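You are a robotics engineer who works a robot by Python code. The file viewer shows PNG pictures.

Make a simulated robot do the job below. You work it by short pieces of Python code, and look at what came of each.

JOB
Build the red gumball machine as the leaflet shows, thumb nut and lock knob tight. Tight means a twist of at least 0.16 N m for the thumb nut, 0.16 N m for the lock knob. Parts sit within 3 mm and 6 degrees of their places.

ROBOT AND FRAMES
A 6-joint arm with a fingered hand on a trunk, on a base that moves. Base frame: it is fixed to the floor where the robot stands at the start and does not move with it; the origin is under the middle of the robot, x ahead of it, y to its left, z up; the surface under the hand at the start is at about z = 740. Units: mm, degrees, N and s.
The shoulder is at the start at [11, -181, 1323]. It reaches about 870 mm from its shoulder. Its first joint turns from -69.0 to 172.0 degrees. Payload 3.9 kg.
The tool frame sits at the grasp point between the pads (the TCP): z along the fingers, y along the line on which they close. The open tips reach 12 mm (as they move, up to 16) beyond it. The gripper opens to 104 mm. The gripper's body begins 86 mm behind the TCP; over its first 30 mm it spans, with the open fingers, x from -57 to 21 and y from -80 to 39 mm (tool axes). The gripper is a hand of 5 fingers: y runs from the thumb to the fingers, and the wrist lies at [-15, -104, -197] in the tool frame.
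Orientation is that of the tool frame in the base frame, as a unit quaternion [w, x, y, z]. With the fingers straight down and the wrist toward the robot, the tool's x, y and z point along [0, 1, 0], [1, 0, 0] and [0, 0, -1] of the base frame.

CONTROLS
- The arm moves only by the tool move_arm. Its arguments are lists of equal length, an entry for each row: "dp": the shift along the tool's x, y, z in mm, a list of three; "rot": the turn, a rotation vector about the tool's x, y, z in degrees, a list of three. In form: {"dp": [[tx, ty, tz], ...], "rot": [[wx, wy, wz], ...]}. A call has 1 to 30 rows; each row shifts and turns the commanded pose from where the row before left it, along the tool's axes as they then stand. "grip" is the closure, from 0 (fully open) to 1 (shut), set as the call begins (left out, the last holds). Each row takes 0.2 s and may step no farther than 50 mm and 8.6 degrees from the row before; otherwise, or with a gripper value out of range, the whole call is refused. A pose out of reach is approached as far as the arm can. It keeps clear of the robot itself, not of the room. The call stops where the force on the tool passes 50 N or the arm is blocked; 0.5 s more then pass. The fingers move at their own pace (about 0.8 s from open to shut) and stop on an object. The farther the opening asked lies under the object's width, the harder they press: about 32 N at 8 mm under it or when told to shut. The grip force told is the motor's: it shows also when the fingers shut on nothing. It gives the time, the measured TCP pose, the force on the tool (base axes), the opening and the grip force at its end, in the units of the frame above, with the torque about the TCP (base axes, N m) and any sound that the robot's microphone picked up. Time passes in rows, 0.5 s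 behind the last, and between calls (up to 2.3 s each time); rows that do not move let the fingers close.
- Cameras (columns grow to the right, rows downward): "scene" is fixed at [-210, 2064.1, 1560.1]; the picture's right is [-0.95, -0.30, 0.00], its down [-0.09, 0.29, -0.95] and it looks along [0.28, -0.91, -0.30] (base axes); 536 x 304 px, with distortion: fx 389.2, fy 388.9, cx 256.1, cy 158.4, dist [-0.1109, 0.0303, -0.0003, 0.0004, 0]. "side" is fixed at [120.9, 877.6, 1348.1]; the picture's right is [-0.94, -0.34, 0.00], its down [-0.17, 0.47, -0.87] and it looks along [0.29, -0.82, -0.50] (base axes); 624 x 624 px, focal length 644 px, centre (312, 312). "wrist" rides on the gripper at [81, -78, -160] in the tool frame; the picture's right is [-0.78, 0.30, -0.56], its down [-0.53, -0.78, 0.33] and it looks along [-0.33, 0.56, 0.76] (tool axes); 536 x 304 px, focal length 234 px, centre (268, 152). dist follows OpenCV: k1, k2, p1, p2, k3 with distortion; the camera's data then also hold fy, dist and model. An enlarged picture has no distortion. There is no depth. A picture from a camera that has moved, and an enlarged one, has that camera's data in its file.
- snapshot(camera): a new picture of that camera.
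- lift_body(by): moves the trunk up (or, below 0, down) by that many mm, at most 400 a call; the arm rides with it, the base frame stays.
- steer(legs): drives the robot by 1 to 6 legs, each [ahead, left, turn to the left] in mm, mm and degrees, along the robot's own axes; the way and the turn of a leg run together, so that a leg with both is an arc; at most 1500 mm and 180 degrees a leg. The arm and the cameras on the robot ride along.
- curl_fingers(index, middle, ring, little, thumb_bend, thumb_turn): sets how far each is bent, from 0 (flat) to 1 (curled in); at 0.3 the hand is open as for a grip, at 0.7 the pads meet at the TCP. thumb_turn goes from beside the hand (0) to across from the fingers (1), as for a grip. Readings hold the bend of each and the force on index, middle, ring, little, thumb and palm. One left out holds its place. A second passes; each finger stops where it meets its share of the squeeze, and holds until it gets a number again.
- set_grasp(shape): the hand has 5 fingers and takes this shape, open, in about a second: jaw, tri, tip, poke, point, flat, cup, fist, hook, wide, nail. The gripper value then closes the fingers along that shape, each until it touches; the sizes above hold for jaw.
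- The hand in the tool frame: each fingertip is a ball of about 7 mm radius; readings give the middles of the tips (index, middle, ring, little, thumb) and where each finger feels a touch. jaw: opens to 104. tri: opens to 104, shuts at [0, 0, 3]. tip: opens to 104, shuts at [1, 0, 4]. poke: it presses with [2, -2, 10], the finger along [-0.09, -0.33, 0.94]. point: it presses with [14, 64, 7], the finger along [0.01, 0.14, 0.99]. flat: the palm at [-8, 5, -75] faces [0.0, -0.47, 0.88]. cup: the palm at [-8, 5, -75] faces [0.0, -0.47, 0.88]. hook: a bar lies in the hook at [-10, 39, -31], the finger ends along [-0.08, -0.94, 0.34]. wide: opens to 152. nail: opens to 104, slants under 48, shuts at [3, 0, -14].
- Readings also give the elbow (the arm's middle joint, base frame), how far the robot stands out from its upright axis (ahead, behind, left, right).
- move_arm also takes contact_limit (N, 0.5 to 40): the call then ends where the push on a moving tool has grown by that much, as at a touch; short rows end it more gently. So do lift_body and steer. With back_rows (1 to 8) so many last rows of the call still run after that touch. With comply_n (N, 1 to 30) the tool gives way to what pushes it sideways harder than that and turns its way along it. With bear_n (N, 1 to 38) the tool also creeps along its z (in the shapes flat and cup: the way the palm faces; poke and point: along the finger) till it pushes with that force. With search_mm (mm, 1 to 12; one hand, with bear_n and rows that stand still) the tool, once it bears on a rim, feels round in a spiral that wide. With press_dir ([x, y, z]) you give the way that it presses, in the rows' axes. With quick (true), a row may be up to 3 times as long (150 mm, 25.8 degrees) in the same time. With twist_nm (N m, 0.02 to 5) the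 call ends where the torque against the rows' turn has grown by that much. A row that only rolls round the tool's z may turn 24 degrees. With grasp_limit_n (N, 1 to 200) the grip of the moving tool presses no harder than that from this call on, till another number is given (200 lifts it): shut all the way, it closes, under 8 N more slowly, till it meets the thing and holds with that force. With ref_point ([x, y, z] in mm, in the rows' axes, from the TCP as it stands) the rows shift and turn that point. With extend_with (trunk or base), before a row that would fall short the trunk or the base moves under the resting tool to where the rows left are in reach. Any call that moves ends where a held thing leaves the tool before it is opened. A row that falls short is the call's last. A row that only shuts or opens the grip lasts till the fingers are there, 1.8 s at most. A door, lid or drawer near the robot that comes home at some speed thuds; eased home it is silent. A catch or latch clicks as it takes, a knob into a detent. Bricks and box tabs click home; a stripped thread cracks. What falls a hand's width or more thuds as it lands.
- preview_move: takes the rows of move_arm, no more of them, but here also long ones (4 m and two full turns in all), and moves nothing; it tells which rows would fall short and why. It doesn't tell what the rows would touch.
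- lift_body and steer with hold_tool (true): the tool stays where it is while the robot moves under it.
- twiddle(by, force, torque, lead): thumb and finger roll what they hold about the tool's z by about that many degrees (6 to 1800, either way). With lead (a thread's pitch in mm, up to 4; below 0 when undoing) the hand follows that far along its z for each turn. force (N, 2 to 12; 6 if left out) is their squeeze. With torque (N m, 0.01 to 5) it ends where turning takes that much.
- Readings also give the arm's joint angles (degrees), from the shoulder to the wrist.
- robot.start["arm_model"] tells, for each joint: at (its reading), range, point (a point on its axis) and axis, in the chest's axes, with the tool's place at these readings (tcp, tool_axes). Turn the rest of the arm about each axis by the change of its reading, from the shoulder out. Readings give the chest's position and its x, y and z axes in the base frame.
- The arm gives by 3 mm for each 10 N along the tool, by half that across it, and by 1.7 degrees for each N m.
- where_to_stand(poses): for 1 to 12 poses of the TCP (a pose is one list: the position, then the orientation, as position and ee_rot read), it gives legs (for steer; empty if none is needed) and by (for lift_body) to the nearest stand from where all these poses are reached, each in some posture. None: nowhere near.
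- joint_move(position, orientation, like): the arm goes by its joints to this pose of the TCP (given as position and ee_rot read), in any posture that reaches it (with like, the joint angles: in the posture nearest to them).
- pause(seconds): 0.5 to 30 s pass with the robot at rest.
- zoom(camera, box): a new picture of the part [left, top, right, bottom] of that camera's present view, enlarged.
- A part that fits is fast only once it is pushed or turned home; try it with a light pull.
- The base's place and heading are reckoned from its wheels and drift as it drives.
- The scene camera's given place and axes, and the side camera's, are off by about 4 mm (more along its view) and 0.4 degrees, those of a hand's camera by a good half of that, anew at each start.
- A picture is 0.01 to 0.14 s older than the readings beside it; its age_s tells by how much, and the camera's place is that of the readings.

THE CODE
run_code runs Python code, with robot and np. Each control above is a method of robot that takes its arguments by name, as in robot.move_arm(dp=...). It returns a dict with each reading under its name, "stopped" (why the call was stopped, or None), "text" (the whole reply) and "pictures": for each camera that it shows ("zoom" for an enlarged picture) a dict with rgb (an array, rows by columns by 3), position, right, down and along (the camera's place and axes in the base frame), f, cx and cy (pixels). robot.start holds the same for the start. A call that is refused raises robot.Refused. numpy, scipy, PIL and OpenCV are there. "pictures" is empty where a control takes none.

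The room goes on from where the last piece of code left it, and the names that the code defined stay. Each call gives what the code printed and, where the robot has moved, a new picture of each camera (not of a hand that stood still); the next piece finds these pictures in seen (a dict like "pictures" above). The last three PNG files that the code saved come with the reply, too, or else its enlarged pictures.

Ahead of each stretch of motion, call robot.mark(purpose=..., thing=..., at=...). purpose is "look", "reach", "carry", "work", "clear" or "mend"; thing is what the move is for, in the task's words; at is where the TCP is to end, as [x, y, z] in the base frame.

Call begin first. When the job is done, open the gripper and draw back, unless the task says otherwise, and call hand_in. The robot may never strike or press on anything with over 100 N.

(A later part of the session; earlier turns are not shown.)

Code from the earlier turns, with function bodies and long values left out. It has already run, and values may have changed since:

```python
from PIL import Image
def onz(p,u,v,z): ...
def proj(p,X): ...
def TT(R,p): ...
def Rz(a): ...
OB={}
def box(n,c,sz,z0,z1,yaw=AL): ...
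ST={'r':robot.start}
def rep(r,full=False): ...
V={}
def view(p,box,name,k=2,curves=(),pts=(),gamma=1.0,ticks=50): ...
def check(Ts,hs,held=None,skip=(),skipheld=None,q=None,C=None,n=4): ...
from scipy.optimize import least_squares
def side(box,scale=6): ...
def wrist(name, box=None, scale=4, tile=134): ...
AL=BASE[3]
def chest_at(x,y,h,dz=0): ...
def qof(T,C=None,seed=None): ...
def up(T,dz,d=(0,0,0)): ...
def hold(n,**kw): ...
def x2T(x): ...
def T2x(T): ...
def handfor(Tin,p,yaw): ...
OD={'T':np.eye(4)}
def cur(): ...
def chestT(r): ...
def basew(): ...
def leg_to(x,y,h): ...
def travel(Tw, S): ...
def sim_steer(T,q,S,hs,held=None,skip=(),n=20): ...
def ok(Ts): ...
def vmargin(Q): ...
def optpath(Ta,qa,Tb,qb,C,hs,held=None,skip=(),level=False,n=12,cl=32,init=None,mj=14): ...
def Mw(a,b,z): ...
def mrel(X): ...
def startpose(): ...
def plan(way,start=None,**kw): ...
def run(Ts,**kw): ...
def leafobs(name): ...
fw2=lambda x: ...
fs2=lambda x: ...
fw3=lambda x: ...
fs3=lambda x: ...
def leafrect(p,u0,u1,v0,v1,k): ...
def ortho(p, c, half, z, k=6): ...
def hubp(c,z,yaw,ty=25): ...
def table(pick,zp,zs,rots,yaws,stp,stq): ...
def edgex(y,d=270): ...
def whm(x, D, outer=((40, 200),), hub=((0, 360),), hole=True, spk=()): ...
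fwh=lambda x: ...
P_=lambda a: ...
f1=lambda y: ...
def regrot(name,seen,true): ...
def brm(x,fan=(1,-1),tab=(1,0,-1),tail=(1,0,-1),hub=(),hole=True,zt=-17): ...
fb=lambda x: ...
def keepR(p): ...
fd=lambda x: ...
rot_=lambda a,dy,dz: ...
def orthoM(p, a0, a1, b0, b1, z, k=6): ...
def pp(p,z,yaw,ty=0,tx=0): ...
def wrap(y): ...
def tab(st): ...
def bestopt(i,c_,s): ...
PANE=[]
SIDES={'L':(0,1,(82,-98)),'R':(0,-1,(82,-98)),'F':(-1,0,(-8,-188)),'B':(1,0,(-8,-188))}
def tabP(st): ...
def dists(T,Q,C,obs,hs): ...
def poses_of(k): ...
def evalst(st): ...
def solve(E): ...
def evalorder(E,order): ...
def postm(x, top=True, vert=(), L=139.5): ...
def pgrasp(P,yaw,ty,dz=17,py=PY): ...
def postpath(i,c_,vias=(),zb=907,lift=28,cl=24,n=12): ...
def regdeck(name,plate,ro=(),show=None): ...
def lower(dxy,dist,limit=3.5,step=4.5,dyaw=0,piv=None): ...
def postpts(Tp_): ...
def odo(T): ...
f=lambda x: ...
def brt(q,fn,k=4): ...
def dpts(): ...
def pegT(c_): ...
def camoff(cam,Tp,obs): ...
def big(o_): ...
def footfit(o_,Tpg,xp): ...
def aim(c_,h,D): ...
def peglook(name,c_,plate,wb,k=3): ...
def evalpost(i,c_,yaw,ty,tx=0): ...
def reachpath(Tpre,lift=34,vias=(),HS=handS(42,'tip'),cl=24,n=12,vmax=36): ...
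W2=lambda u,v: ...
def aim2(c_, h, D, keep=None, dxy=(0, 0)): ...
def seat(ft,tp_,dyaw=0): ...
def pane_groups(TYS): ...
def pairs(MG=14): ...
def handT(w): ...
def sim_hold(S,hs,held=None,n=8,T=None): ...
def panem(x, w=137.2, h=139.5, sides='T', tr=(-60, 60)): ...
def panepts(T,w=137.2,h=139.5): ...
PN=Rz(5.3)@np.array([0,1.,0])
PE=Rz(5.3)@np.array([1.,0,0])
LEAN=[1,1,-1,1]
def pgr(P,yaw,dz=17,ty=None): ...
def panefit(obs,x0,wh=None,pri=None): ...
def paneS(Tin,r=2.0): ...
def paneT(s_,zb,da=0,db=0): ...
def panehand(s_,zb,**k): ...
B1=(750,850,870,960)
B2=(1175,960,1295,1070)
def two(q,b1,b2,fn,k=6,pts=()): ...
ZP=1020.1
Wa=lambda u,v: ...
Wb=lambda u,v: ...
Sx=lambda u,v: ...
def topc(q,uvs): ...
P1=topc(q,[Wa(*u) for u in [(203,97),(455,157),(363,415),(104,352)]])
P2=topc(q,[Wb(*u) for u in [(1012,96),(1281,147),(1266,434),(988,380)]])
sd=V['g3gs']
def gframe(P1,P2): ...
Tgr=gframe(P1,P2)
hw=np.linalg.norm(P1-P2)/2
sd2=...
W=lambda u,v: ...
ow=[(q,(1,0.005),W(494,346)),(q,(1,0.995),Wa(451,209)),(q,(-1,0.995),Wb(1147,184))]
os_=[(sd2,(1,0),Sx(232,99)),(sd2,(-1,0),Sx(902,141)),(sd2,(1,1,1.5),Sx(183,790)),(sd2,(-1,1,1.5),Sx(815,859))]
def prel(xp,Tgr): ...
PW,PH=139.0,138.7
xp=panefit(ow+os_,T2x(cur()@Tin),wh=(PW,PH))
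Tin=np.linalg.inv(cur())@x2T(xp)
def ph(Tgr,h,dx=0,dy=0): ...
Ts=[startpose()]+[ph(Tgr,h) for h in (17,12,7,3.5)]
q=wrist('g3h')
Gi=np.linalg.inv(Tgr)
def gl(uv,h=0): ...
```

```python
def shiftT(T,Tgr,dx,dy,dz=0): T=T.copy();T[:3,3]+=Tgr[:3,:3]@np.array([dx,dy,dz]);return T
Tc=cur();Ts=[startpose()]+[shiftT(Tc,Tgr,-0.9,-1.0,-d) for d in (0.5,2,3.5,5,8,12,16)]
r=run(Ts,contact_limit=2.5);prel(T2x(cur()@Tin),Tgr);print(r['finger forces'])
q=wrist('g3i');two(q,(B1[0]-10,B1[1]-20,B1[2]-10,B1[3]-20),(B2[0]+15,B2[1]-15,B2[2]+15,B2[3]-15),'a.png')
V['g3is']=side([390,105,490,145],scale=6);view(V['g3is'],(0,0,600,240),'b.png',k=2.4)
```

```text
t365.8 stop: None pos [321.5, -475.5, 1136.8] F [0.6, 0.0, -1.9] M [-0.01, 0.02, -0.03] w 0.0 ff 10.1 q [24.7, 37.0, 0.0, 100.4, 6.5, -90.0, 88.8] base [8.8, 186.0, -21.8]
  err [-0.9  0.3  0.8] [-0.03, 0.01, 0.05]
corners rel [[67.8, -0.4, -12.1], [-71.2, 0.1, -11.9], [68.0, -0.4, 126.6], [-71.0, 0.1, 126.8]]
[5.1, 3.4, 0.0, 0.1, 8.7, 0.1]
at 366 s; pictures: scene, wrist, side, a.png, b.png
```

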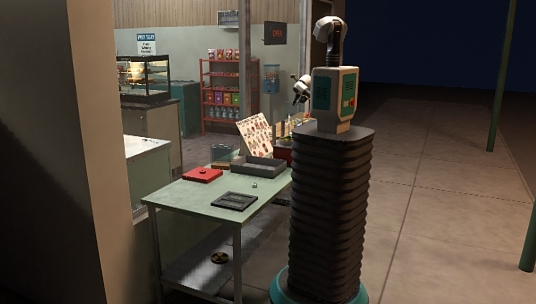

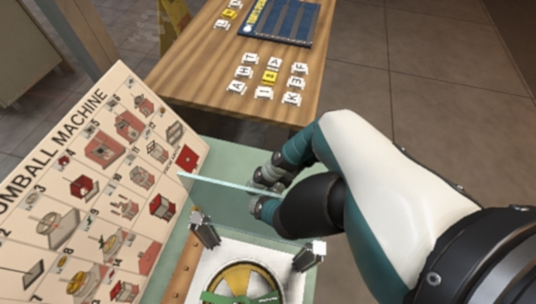

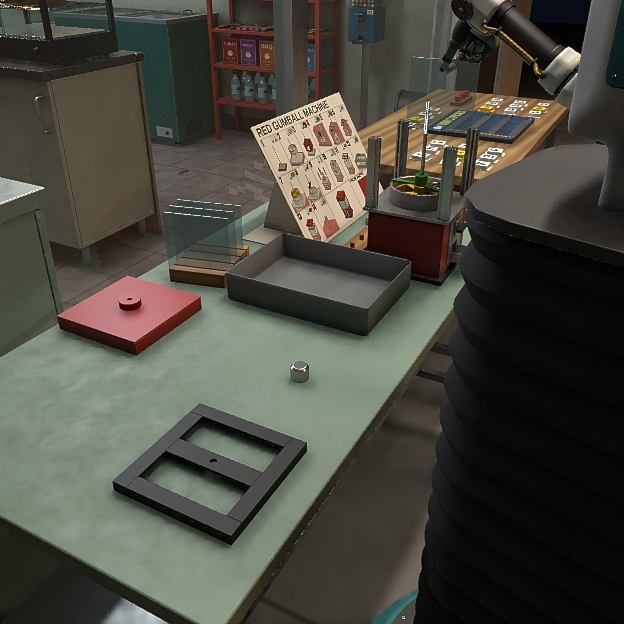

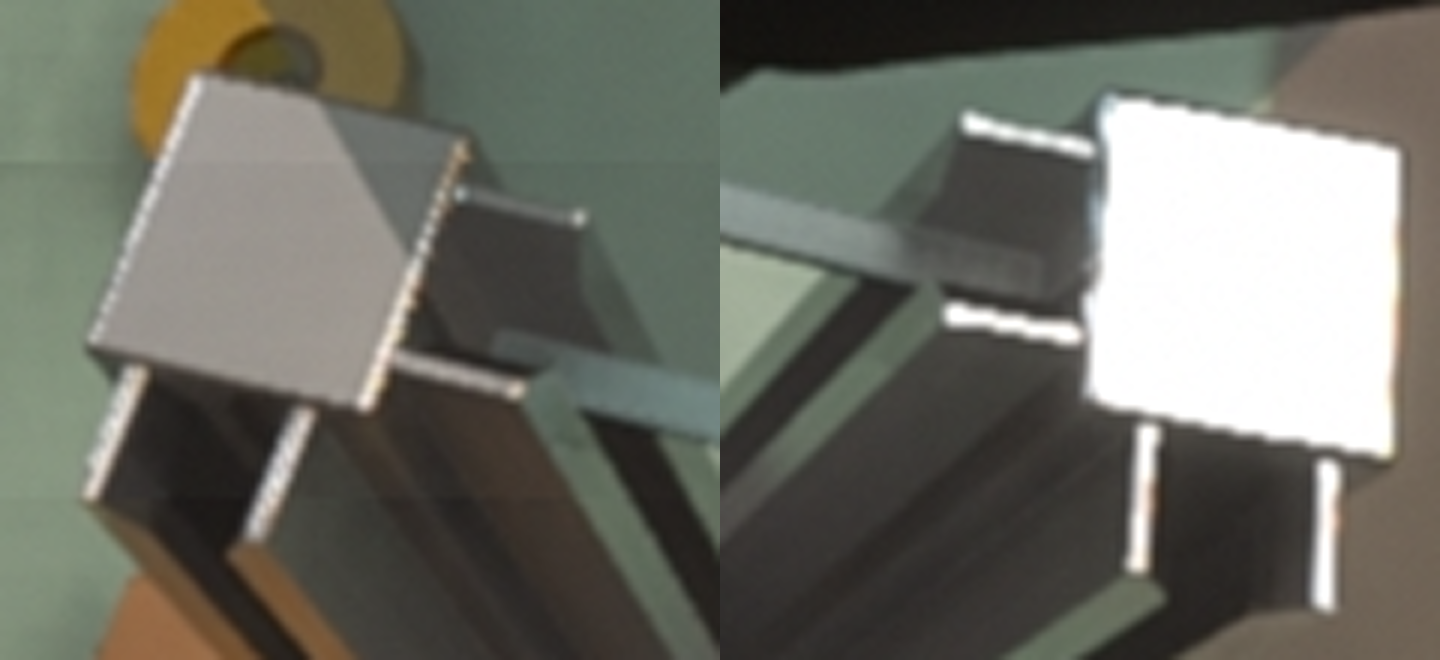

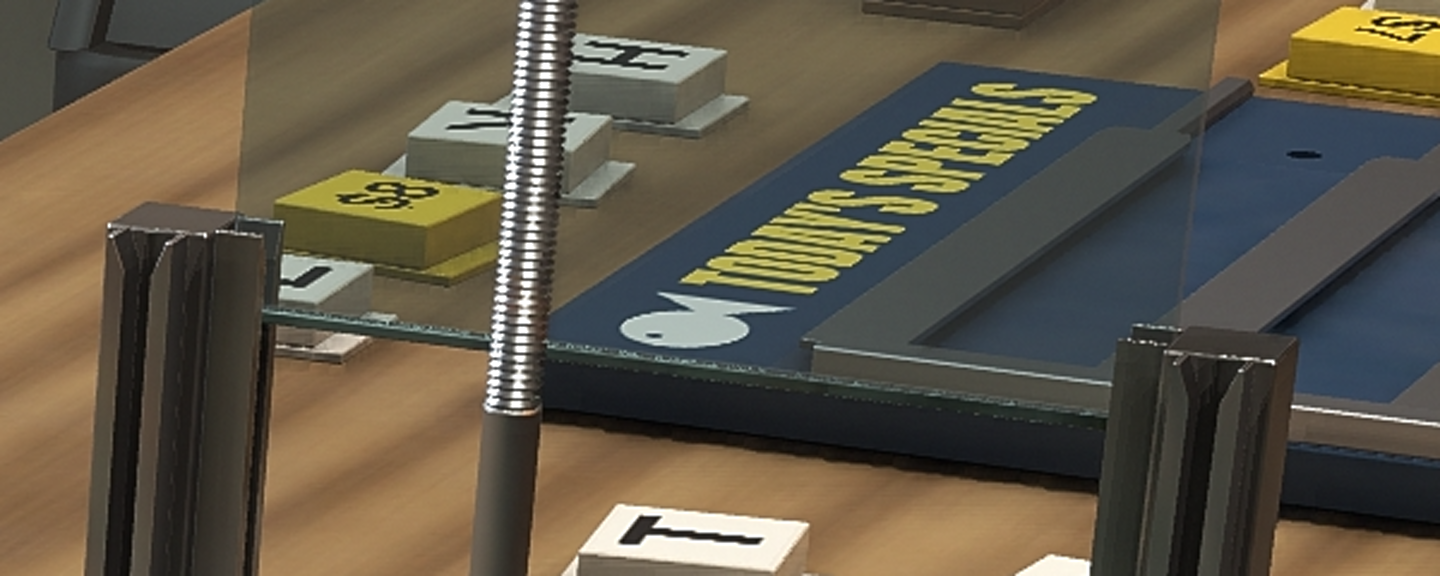

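```python
Tc=cur();hb=(Gi@Tc@Tin@np.r_[0,0,-PH,1])[2];tot=139.5+hb;print(tot)
ds=np.r_[np.arange(12,tot-10,12),tot-7,tot-3,tot+0.5]
Ts=[startpose()]+[shiftT(Tc,Tgr,1.0,0,-d) for d in ds]
if ok(Ts): r=run(Ts,contact_limit=4)
prel(T2x(cur()@Tin),Tgr);print(r['finger forces'],r['touch'])
q=wrist('g3j');view(q,(500,500,1500,1150),'a.png',k=1.4)
V['g3js']=side([385,105,490,215],scale=6);brt(V['g3js'],'b.png',k=2)
```

```text
127.47924156794073
t371.8 stop: stopped in row 12: the force on the tool changed by as much as was asked; the commanded pose now lies on the row's line, as far along as the tool got pos [321.2, -476.1, 1011.8] F [0.5, 0.4, 0.0] M [-0.01, 0.09, -0.03] w 0.0 ff 9.6 q [15.4, 30.9, 0.0, 90.4, -0.8, -72.2, 92.5] base [8.8, 186.0, -21.8]
  err [-1.4 -0.9  2.7] [0.12, 0.2, -0.12]
corners rel [[67.1, -1.4, -137.7], [-71.9, -0.6, -136.9], [67.8, -1.6, 1.0], [-71.2, -0.8, 1.8]]
[6.3, 3.2, 0.1, 0.2, 10.1, 0.0] [[8.5, 0.1, 4.6], [-10.4, 2.1, 3.2], None, None, [0.0, -1.9, 3.1]]
at 372 s; pictures: scene, wrist, side, a.png, b.png
```

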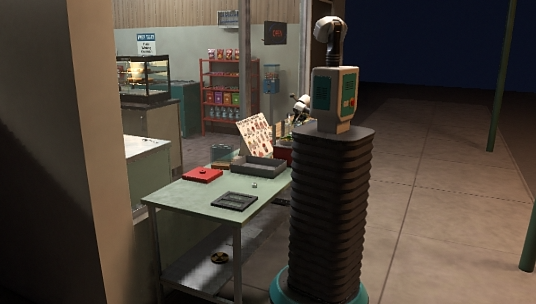

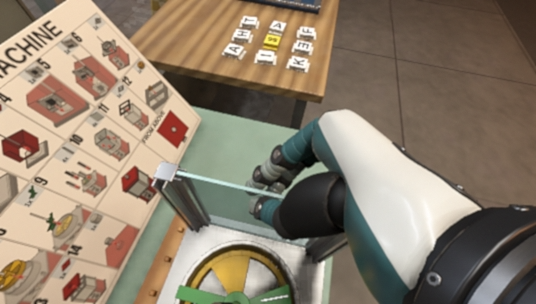

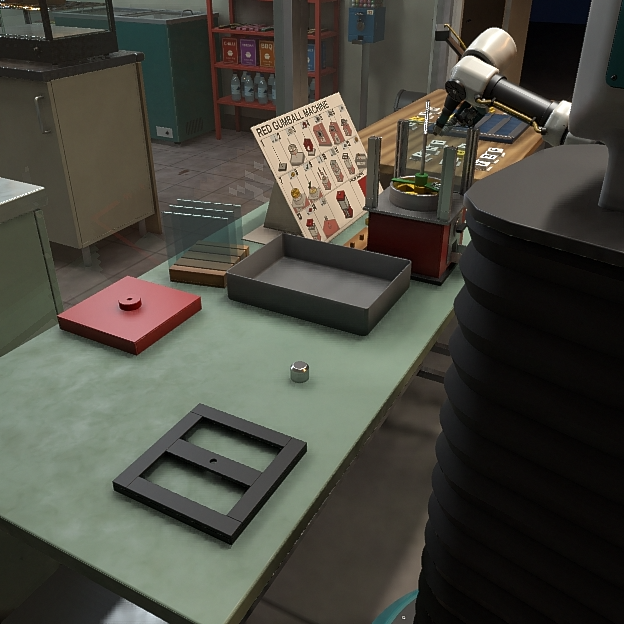

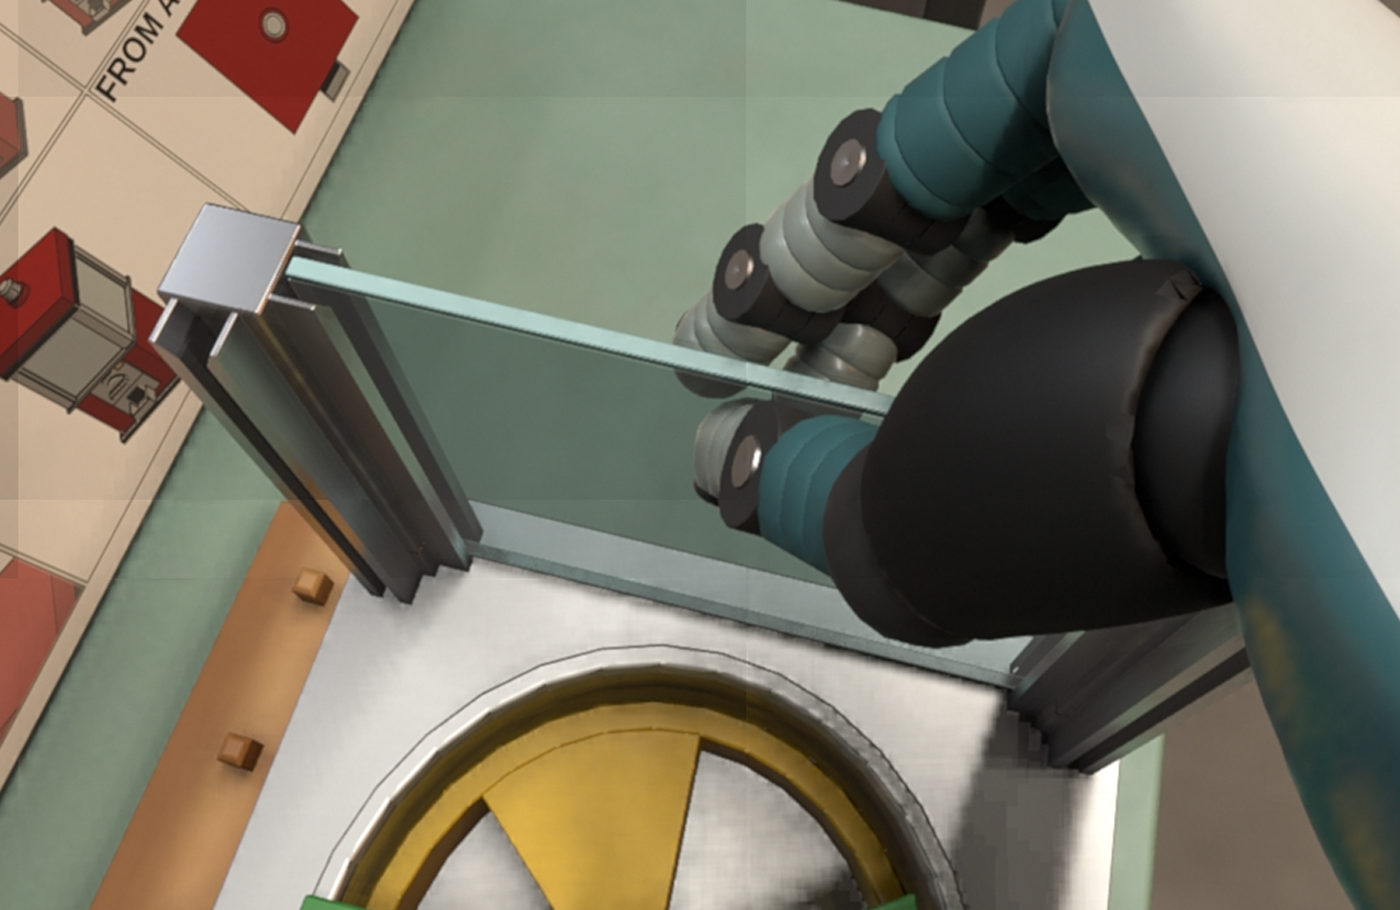

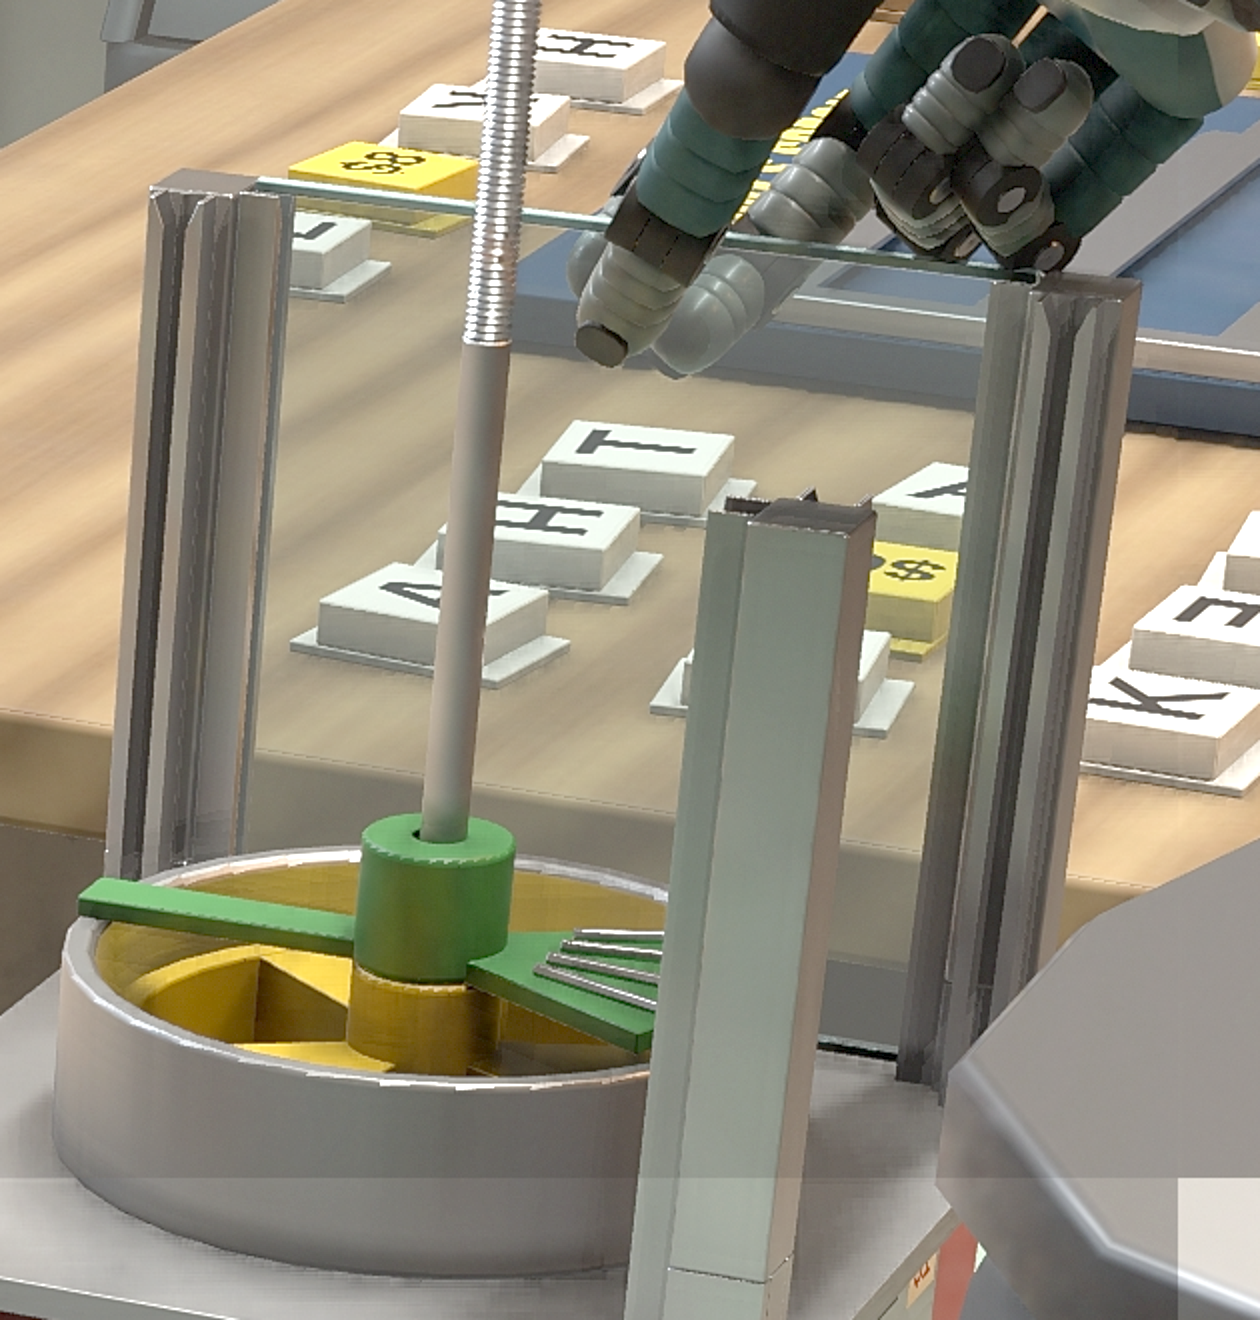

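```python
def sidebox(s_):
    a,b_,_=SIDES[s_];box('g'+s_,Mw(a*78.5,b_*78.5,0),(140,5) if a==0 else (5,140),881,1020)
sidebox('R')
def backplan(i,hd=14,lift=32,zt=150):
    b=basew();S=(b[0],b[1],hd);Tg=pgr(PANE[i][0]-PN*2.5*LEAN[i],5.3-90,dz=13.5);Tpre=up(Tg,28)
    Ttr=travel(up(Tpre,zt),S);Ta=up(cur(),lift);HS=handT(22)
    C=chestT(ST['r']);qa=qof(Ta,seed=np.array(ST['r']['joint angles']));qb=qof(Ttr)
    way=optpath(Ta,qa,Ttr,qb,C,HS,n=8,cl=28,mj=10)
    Ts=plan([Ta]+way,vmax=34,wmax=7.5);Q=check(Ts,HS,n=5);print(vmargin(Q).round(),[np.round(mrel(T[:3,3])).tolist() for T in Ts])
    sim_steer(Ttr,Q[-1],S,HS,n=30);return S,Tg,Tpre,Ta,way
S,Tg,Tpre,Ta,way=backplan(2)
```

```text
rows 5 ikerr 0.0 margin 37 maxstep 13 min|q6| 69 qend [ 41.  26.  57. -17. -69. 100.] [(-6.5, 'h:pFR', 0), (-6.4, 'h:gR', 0), (42.6, 'h:rod', 0), (46.1, 'a:rod', 5), (50.1, 'h:pBR', 3)]
[43. 40. 37. 39. 43. 46.] [[-3.0, -81.0, 1012.0], [-1.0, -84.0, 1028.0], [8.0, -100.0, 1053.0], [23.0, -128.0, 1059.0], [39.0, -156.0, 1057.0], [47.0, -170.0, 1054.0]]
steer [ 0.   0.  35.4] clear (27.4, 'h:pBR', 0.24) edge 280
at 372 s; pictures: none, as the robot has not moved
```

```python
def goback(i,S,Tg,Tpre,way,name,lift=42):
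    robot.mark(purpose='clear',thing='pane',at=odo(up(cur(),lift)))
    Tc=cur();r=run([startpose(),up(Tc,3)],grip=0.8);print(r['finger forces'])
    if max(r['finger forces'])>2.5 or r['width']<12: return None
    Ts=plan([up(Tc,lift)]+way[1:],vmax=34,wmax=7.5);check(Ts[2:],handT(22))
    robot.mark(purpose='reach',thing='pane',at=odo(Tg))
    if not ok(Ts): return None
    r=run(Ts)
    if r['stopped']: return None
    r=rep(robot.steer(legs=[leg_to(*S)]));print(basew(),cur()[:3,3]-up(Tpre,150)[:3,3])
    if r['stopped']: return None
    q=wrist(name);return q
q=goback(2,S,Tg,Tpre,way,'g2a')
V['g2as']=side([345,100,495,235],scale=6);Image.fromarray(V['g2as']['rgb']).save('b.png')
def rackpts(): return np.vstack([panepts(TT(Rz(PANE[i][1]),PANE[i][0]),PW,PH) for i in range(4) if 'pane%d'%i in OB])
view(q,(500,700,1400,1216),'a.png',k=1.6,pts=rackpts())
```

```text
t373.2 stop: None pos [323.5, -475.9, 1013.6] F [0.2, 0.0, 1.0] M [0.02, -0.02, -0.01] w 20.7 ff 0.0 q [15.6, 30.8, 0.0, 90.5, -0.9, -72.4, 92.5] base [8.8, 186.0, -21.8]
  err [ 1.6  0.6 -1. ] [-0.15, -0.21, 0.0]
[0.0, 0.0, 0.0, 0.0, 0.0, 0.0]
rows 3 ikerr 0.0 margin 37 maxstep 13 min|q6| 69 qend [ 41.  26.  57. -17. -69. 100.] [(26.6, 'h:gR', 0), (32.0, 'h:pFR', 0), (46.1, 'a:rod', 3), (50.2, 'h:pBR', 1)]
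t374.8 stop: None pos [358.0, -570.7, 1053.6] F [0.3, 0.9, 0.9] M [-0.05, 0.03, 0.01] w 20.4 ff 0.0 q [40.6, 25.5, 0.0, 58.1, -17.4, -69.5, 99.3] base [8.8, 186.0, -21.8]
  err [ 0.4  1.8 -0.9] [0.03, 0.11, 0.44]
t376.9 stop: None pos [732.6, -228.1, 1055.1] F [0.3, 0.8, 0.0] M [-0.02, -0.02, -0.01] w 20.4 ff 0.0 q [40.6, 25.5, 0.0, 58.2, -17.5, -69.5, 99.4] base [9.4, 185.0, 13.5]
[  6.  184.   13.9] [-0.1  1.7 -0.1]
at 377 s; pictures: scene, wrist, side, b.png, a.png
```

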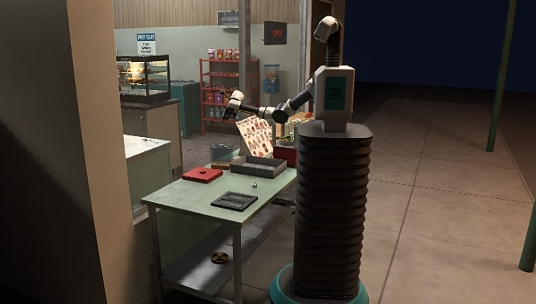

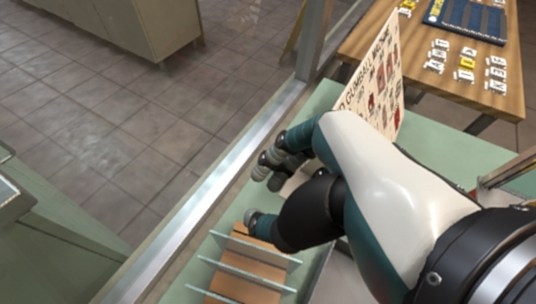

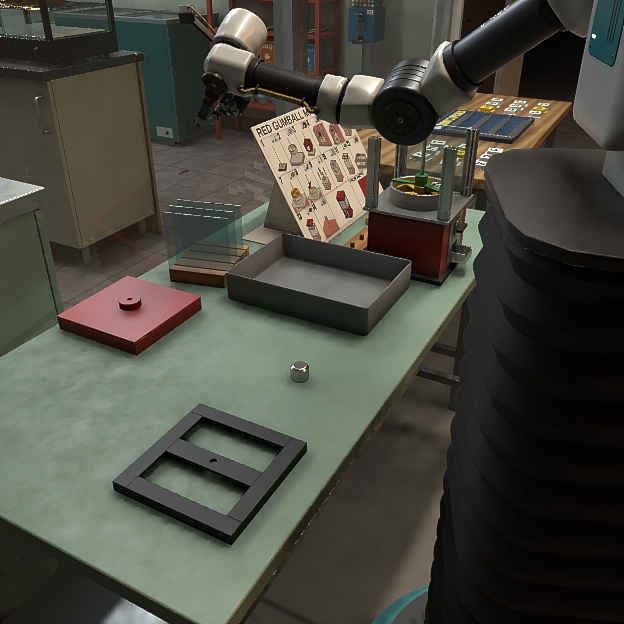

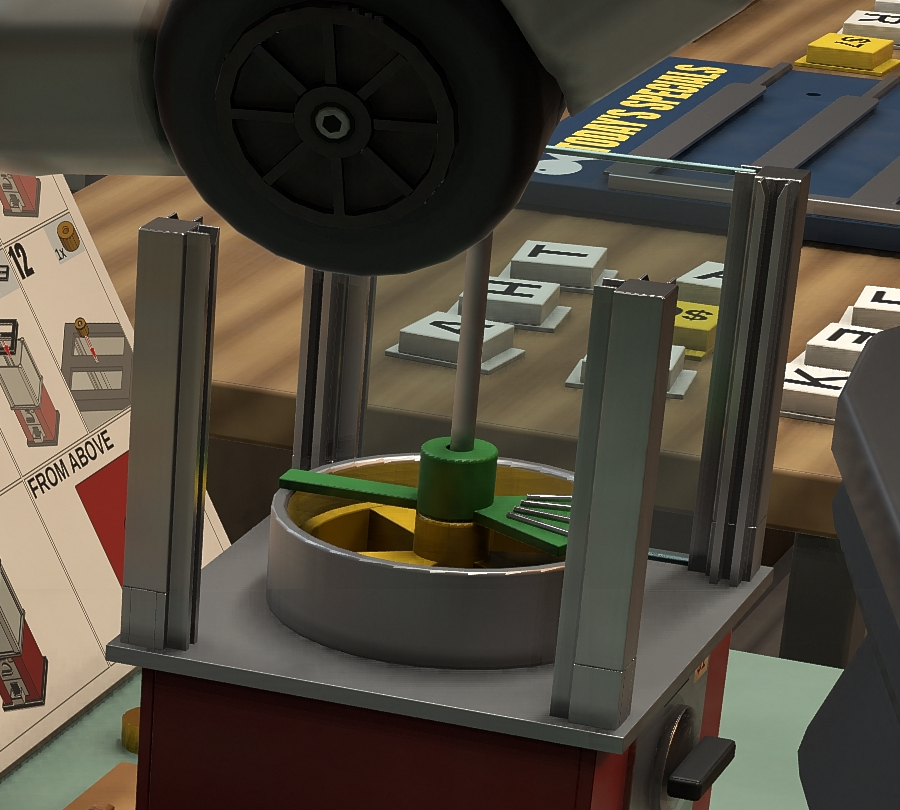

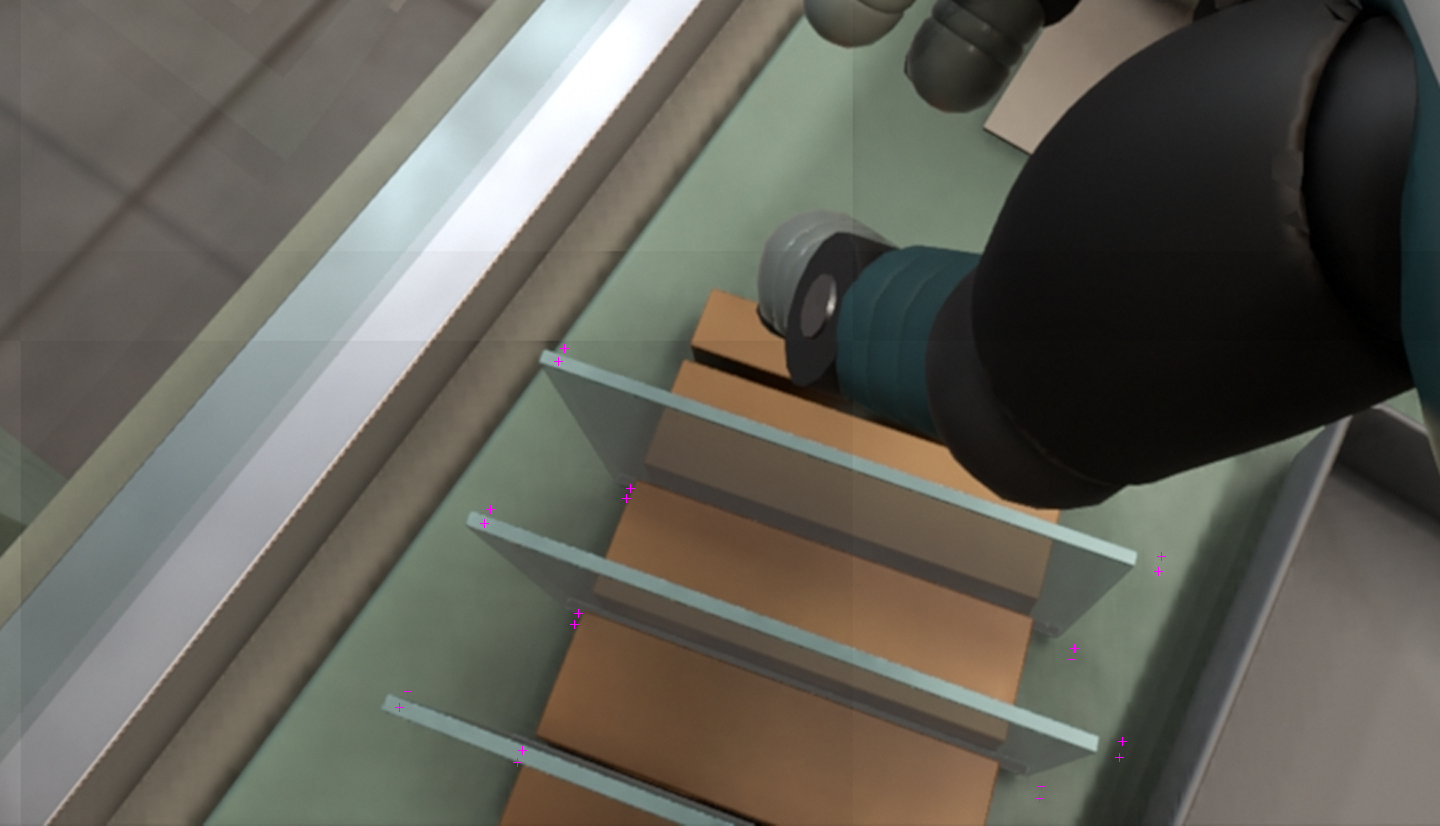

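```python
r=rep(robot.lift_body(by=-150));print(cur()[:3,3]-Tpre[:3,3])
q=wrist('g2b');view(q,(300,400,1500,1216),'a.png',k=1.2,pts=rackpts())
```

```text
t379.4 stop: None pos [733.0, -228.5, 906.1] F [0.4, -0.4, 0.2] M [0.01, 0.02, 0.01] w 20.4 ff 0.0 q [40.4, 27.1, 0.0, 64.8, -15.1, -72.7, 99.1] base [9.4, 185.0, 13.5]
[0.2 1.1 1.1]
at 379 s; pictures: scene, wrist, side, a.png
```

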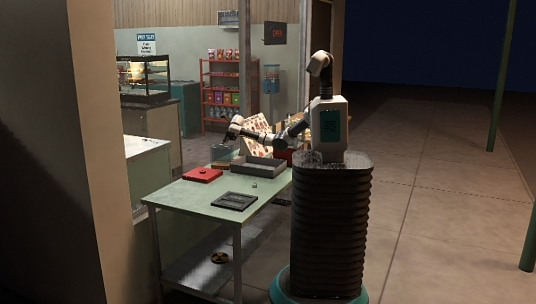

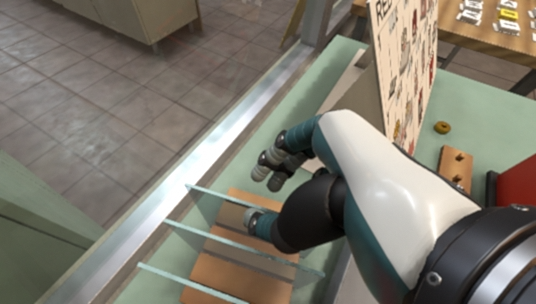

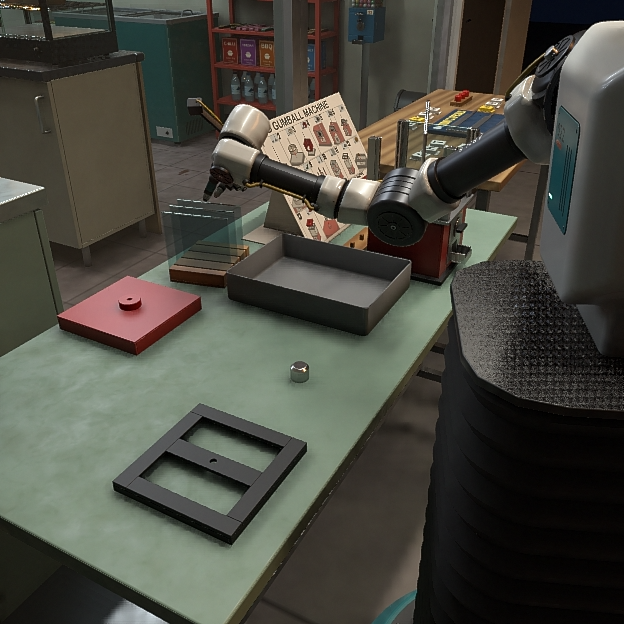

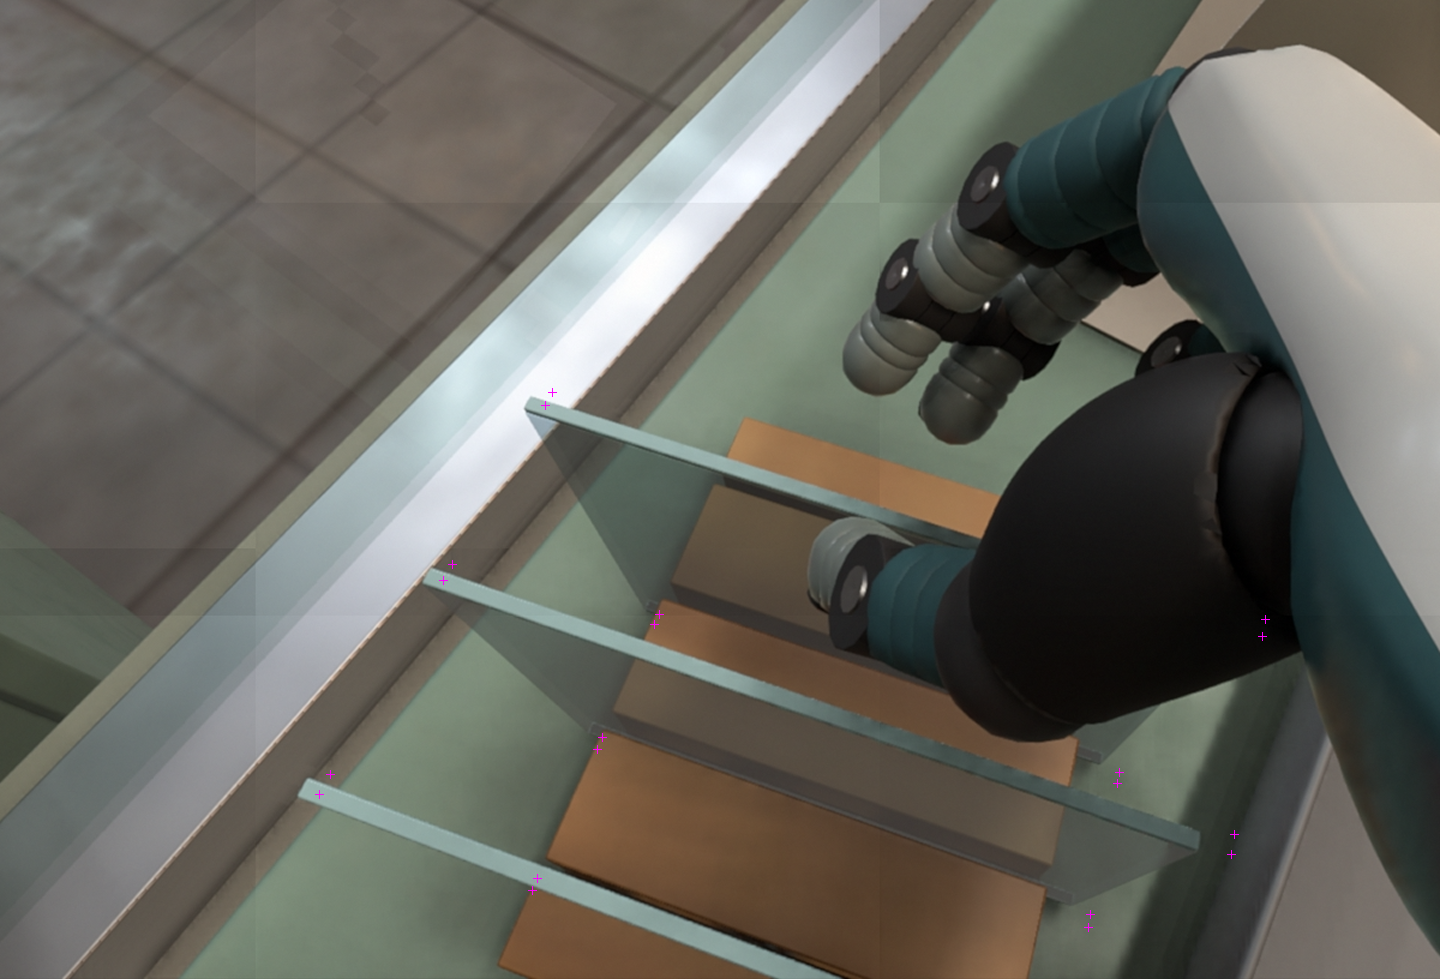

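```python
def rackreg(q,obs):
    d=np.array([onz(q,*W(*uv),887.4)-(PANE[i][0]+e*PW/2*PE) for i,uv,e in obs]);print(d.round(1).tolist())
    d=d.mean(0)*[1,1,0];OD['T']=TT(np.eye(3),-d)@OD['T'];return d
rackreg(q,[(2,(528,403),1),(1,(428,576),1),(1,(1198,841),-1),(0,(304,787),1)])
def pickpane(i,name):
    global Tin
    Tg=pgr(PANE[i][0]-PN*1.8*LEAN[i],5.3-90-3,dz=14)
    r=run(plan([Tg],vmax=10),contact_limit=3);print(r['finger forces'],cur()[:3,3]-Tg[:3,3])
    if cur()[2,3]-Tg[2,3]>3: return
    r=hold(3,grip=1,grasp_limit_n=10);print(r['finger forces'],r['fingertips'])
    if r['finger forces'][4]<4 or min(r['finger forces'][:2])<1: return
    OB.pop('pane%d'%i)
    robot.mark(purpose='carry',thing='pane',at=odo(handfor(Tin,Mw(*NEXT[0],1020),NEXT[1])))
    r=rep(robot.lift_body(by=150));print(r['finger forces'],r['trunk travel left (down, up)'])
    q=wrist(name);view(q,(300,400,1500,1216),'a.png',k=1.2,pts=panepts(cur()@Tin,PW,PH))
    V[name+'s']=side([140,70,260,220],scale=6);view(V[name+'s'],(0,0,720,900),'b.png',k=1.3,pts=panepts(cur()@Tin,PW,PH));return q
NEXT=((-78.5,0),AL+90)
q=pickpane(2,'g2c')
```

```text
[[3.2, 2.2, -0.1], [2.8, 1.9, -0.0], [5.3, 1.7, -0.0], [2.7, 1.6, 0.0]]
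t381.0 stop: None pos [735.1, -226.3, 876.7] F [0.2, 0.1, 2.0] M [-0.02, 0.08, 0.01] w 20.4 ff 0.0 q [41.5, 24.8, 0.0, 58.0, -19.5, -69.7, 104.3] base [9.4, 184.9, 13.5]
  err [-0.7  0.8  0.2] [0.24, 0.31, -0.03]
[0.1, 0.0, 0.5, 0.9, 0.1, 0.0] [-0.7  0.8  0.2]
t382.8 stop: None pos [734.9, -226.3, 874.7] F [0.7, -0.3, 0.6] M [0.04, 0.01, 0.0] w 0.0 ff 7.0 q [41.5, 24.8, 0.0, 58.0, -19.4, -69.7, 104.3] base [9.4, 185.0, 13.5]
[4.4, 2.2, 0.0, 1.9, 7.3, 0.1] [[8.7, 4.9, 3.9], [-8.2, 7.1, 2.9], [-25.9, -6.7, -61.2], [-36.3, -7.1, -65.6], [-0.5, -8.3, 2.6]]
t385.2 stop: None pos [734.4, -227.8, 1022.2] F [-0.2, -0.1, -0.2] M [0.01, 0.03, -0.01] w 0.0 ff 10.4 q [41.8, 23.3, 0.0, 50.6, -22.3, -65.9, 105.3] base [9.4, 184.9, 13.5]
[6.2, 3.4, 0.1, 0.0, 9.8, 0.0] [-455.0, 3.0]
at 385 s; pictures: scene, wrist, side, a.png, b.png
```

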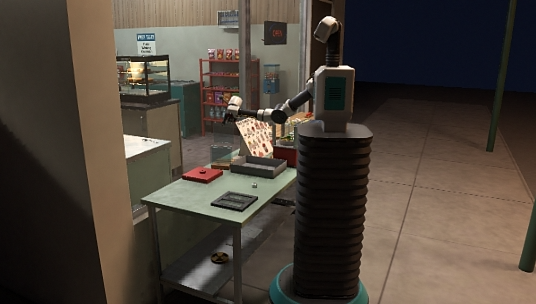

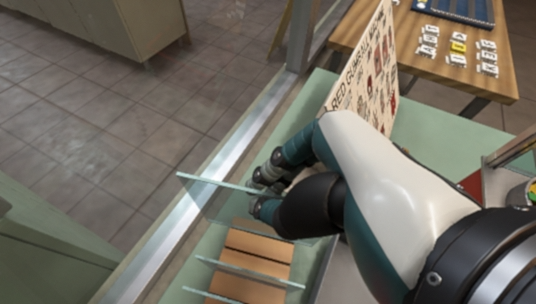

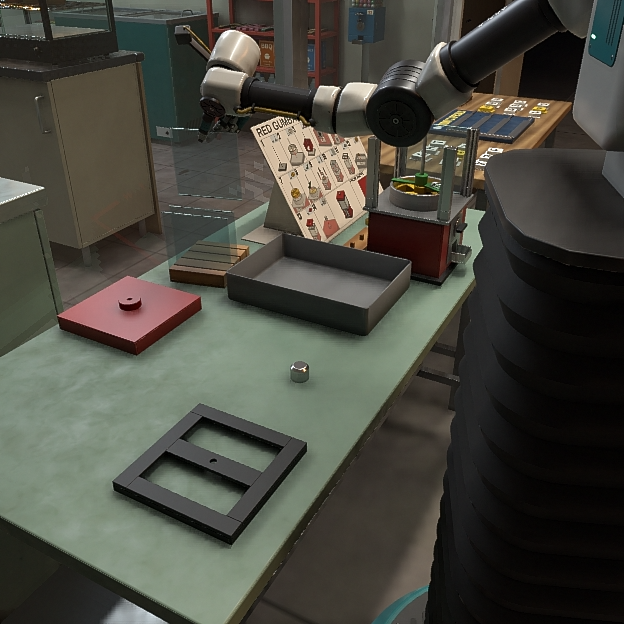

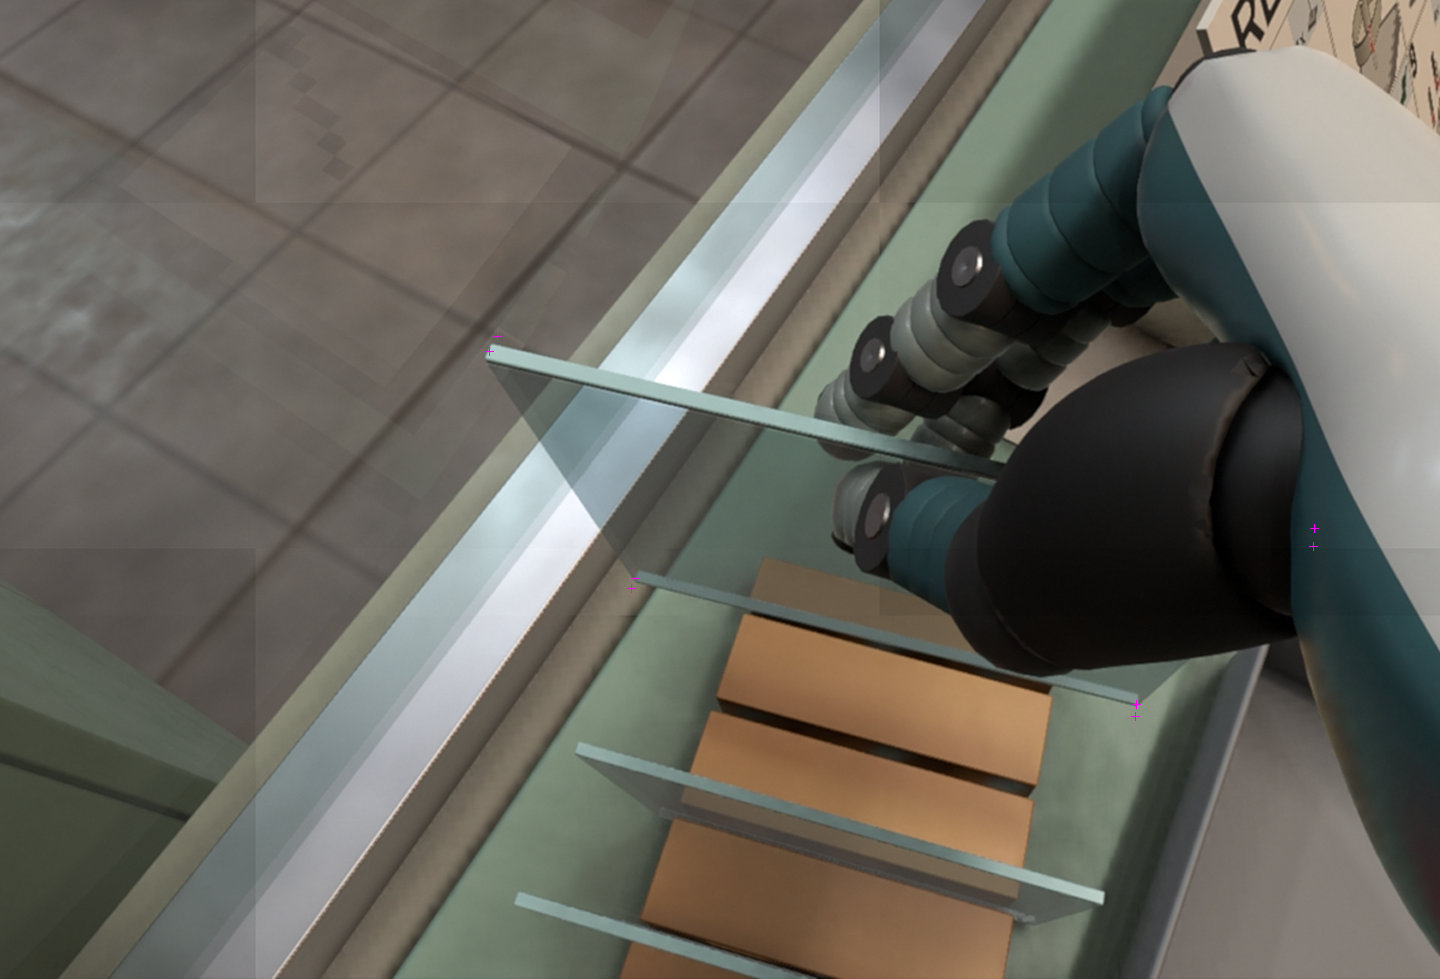

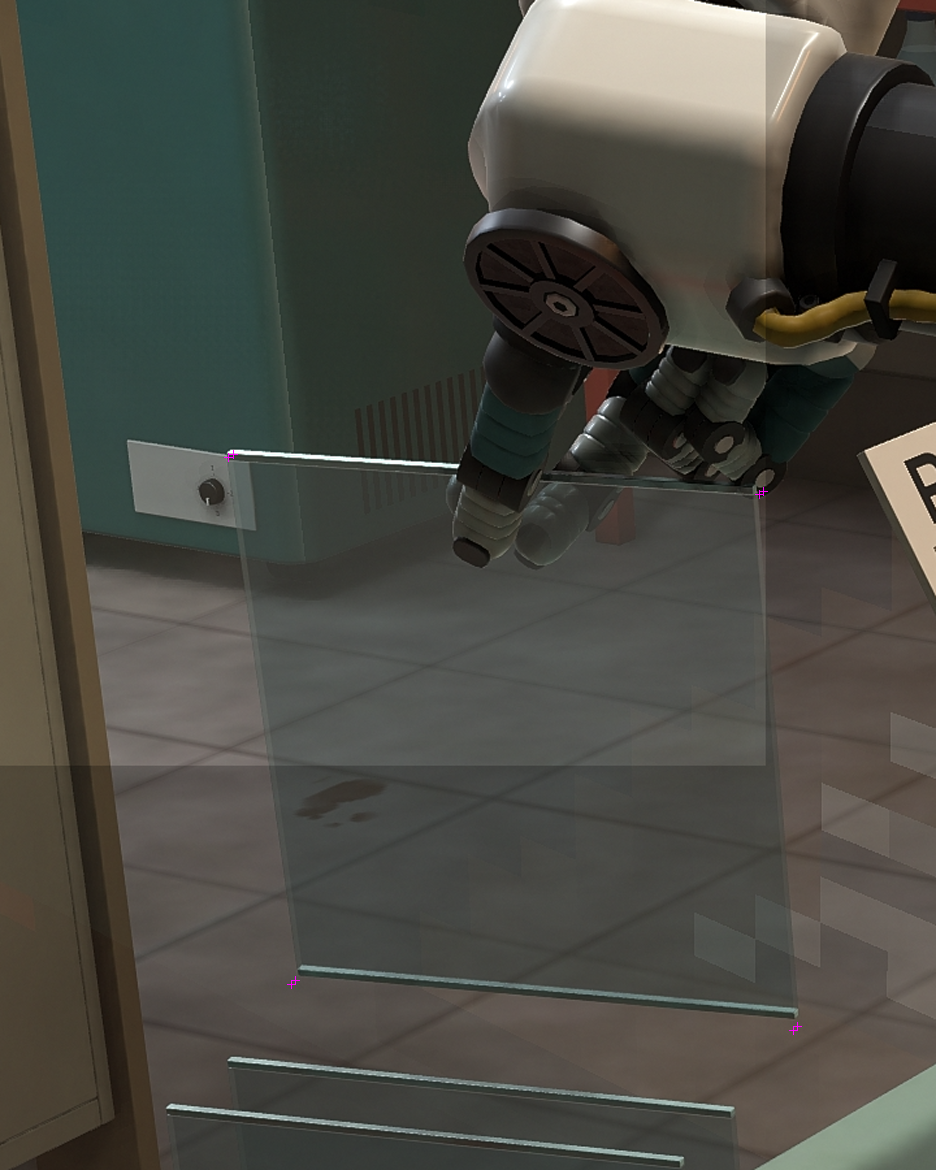

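```python
def inhand(name,wuv,suv,k=1.3):
    global Tin
    q=V[name];sd=V[name+'s'];x0=T2x(cur()@Tin)
    ow=[(q,X_,W(*uv)) for X_,uv in zip([(1,0.005),(1,0.995),(-1,0.995)],wuv)]
    os_=[(sd,X_,np.array(uv)/k) for X_,uv in zip([(1,0),(-1,0),(1,1),(-1,1)],suv)]
    def res(x):
        T=x2T(x[:6]);f=lambda p,X:proj(p,T[:3,:3]@np.array([X[0]*PW/2,0,-X[1]*PH])+T[:3,3])
        return np.concatenate([f(p,X)-uv for p,X,uv in ow]+[f(p,X)-uv+x[6:] for p,X,uv in os_]+[x[6:]*0.2])
    s=least_squares(res,np.r_[x0,0,0]);print(s.x.round(2).tolist(),s.fun.round(1).tolist(),'was',x0.round(1))
    Tin=np.linalg.inv(cur())@x2T(s.x[:6])
inhand('g2c',[(489,352),(637,577),(1137,699)],[(230,453),(759,487),(299,972),(797,1016)])
def carryplan(s_,hd,da=0,db=0,zb=1040):
    b0=basew();SQ=(b0[0],b0[1],hd);held=paneS(Tin);HS=handT(3)
    Th=panehand(s_,zb,da=da,db=db);Ttr=travel(Th,SQ);print(Ttr[:3,3],T2x(Ttr@Tin))
    Ts=plan([up(cur(),25),Ttr],vmax=28,wmax=7.5);Q=check(Ts,HS,held,n=5);print(vmargin(Q).round())
    sim_steer(Ttr,Q[-1],SQ,HS,held,n=40);Cq=chest_at(*SQ)
    Q2=check([Th]+[panehand(s_,z) for z in (1030,1000,950,900,883)],HS,held,q=Q[-1],C=Cq,skipheld=('pFR','pBR','pFL','pBL','deck','dring2'),n=6);print(vmargin(Q2).round())
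    return SQ,Ts
SQ,Ts=carryplan('F',-24,da=-30,db=0)
```

```text
[733.36, -223.84, 1031.34, 6.67, -3.39, -0.52, 0.99, -6.49] [0.7, 0.3, -1.0, -1.3, -0.0, 0.6, -1.4, -0.9, 0.2, -0.6, -0.7, 1.1, 2.0, 0.6, 0.2, -1.3] was [ 732.8 -224.7 1031.9    6.6   -2.    -0.6]
[ 528.9 -125.6 1169.3] [ 526.8 -123.7 1178.7  120.7    0.    -0. ]
rows 17 ikerr 0.0 margin 40 maxstep 14 min|q6| 43 qend [ 17.  75.  94. 108. -75.   4.] [(35.6, 'p:pane1', 0), (53.9, 'p:window', 0), (55.8, 'p:pane0', 4), (97.8, 'p:tray', 0), (103.6, 'a:pFL', 6)]
[47. 47. 44. 43. 43. 43. 45. 48. 46. 44. 43. 42. 43. 45. 46. 48. 44. 40.]
steer [  0.    0.  -37.9] clear (-3.2, 'p:rod', 0.72) edge 282
rows 5 ikerr 0.0 margin 27 maxstep 11 min|q6| 79 qend [ 20.  50.  79.  86. -79.  -9.] [(-6.8, 'h:pFR', 5), (-2.4, 'h:gR', 5), (7.0, 'p:coinfront', 5), (7.3, 'p:gR', 2), (7.4, 'p:wallF', 5), (8.7, 'p:wallR', 5)]
[36. 27. 30. 33. 36. 36.]
at 385 s; pictures: none, as the robot has not moved
```

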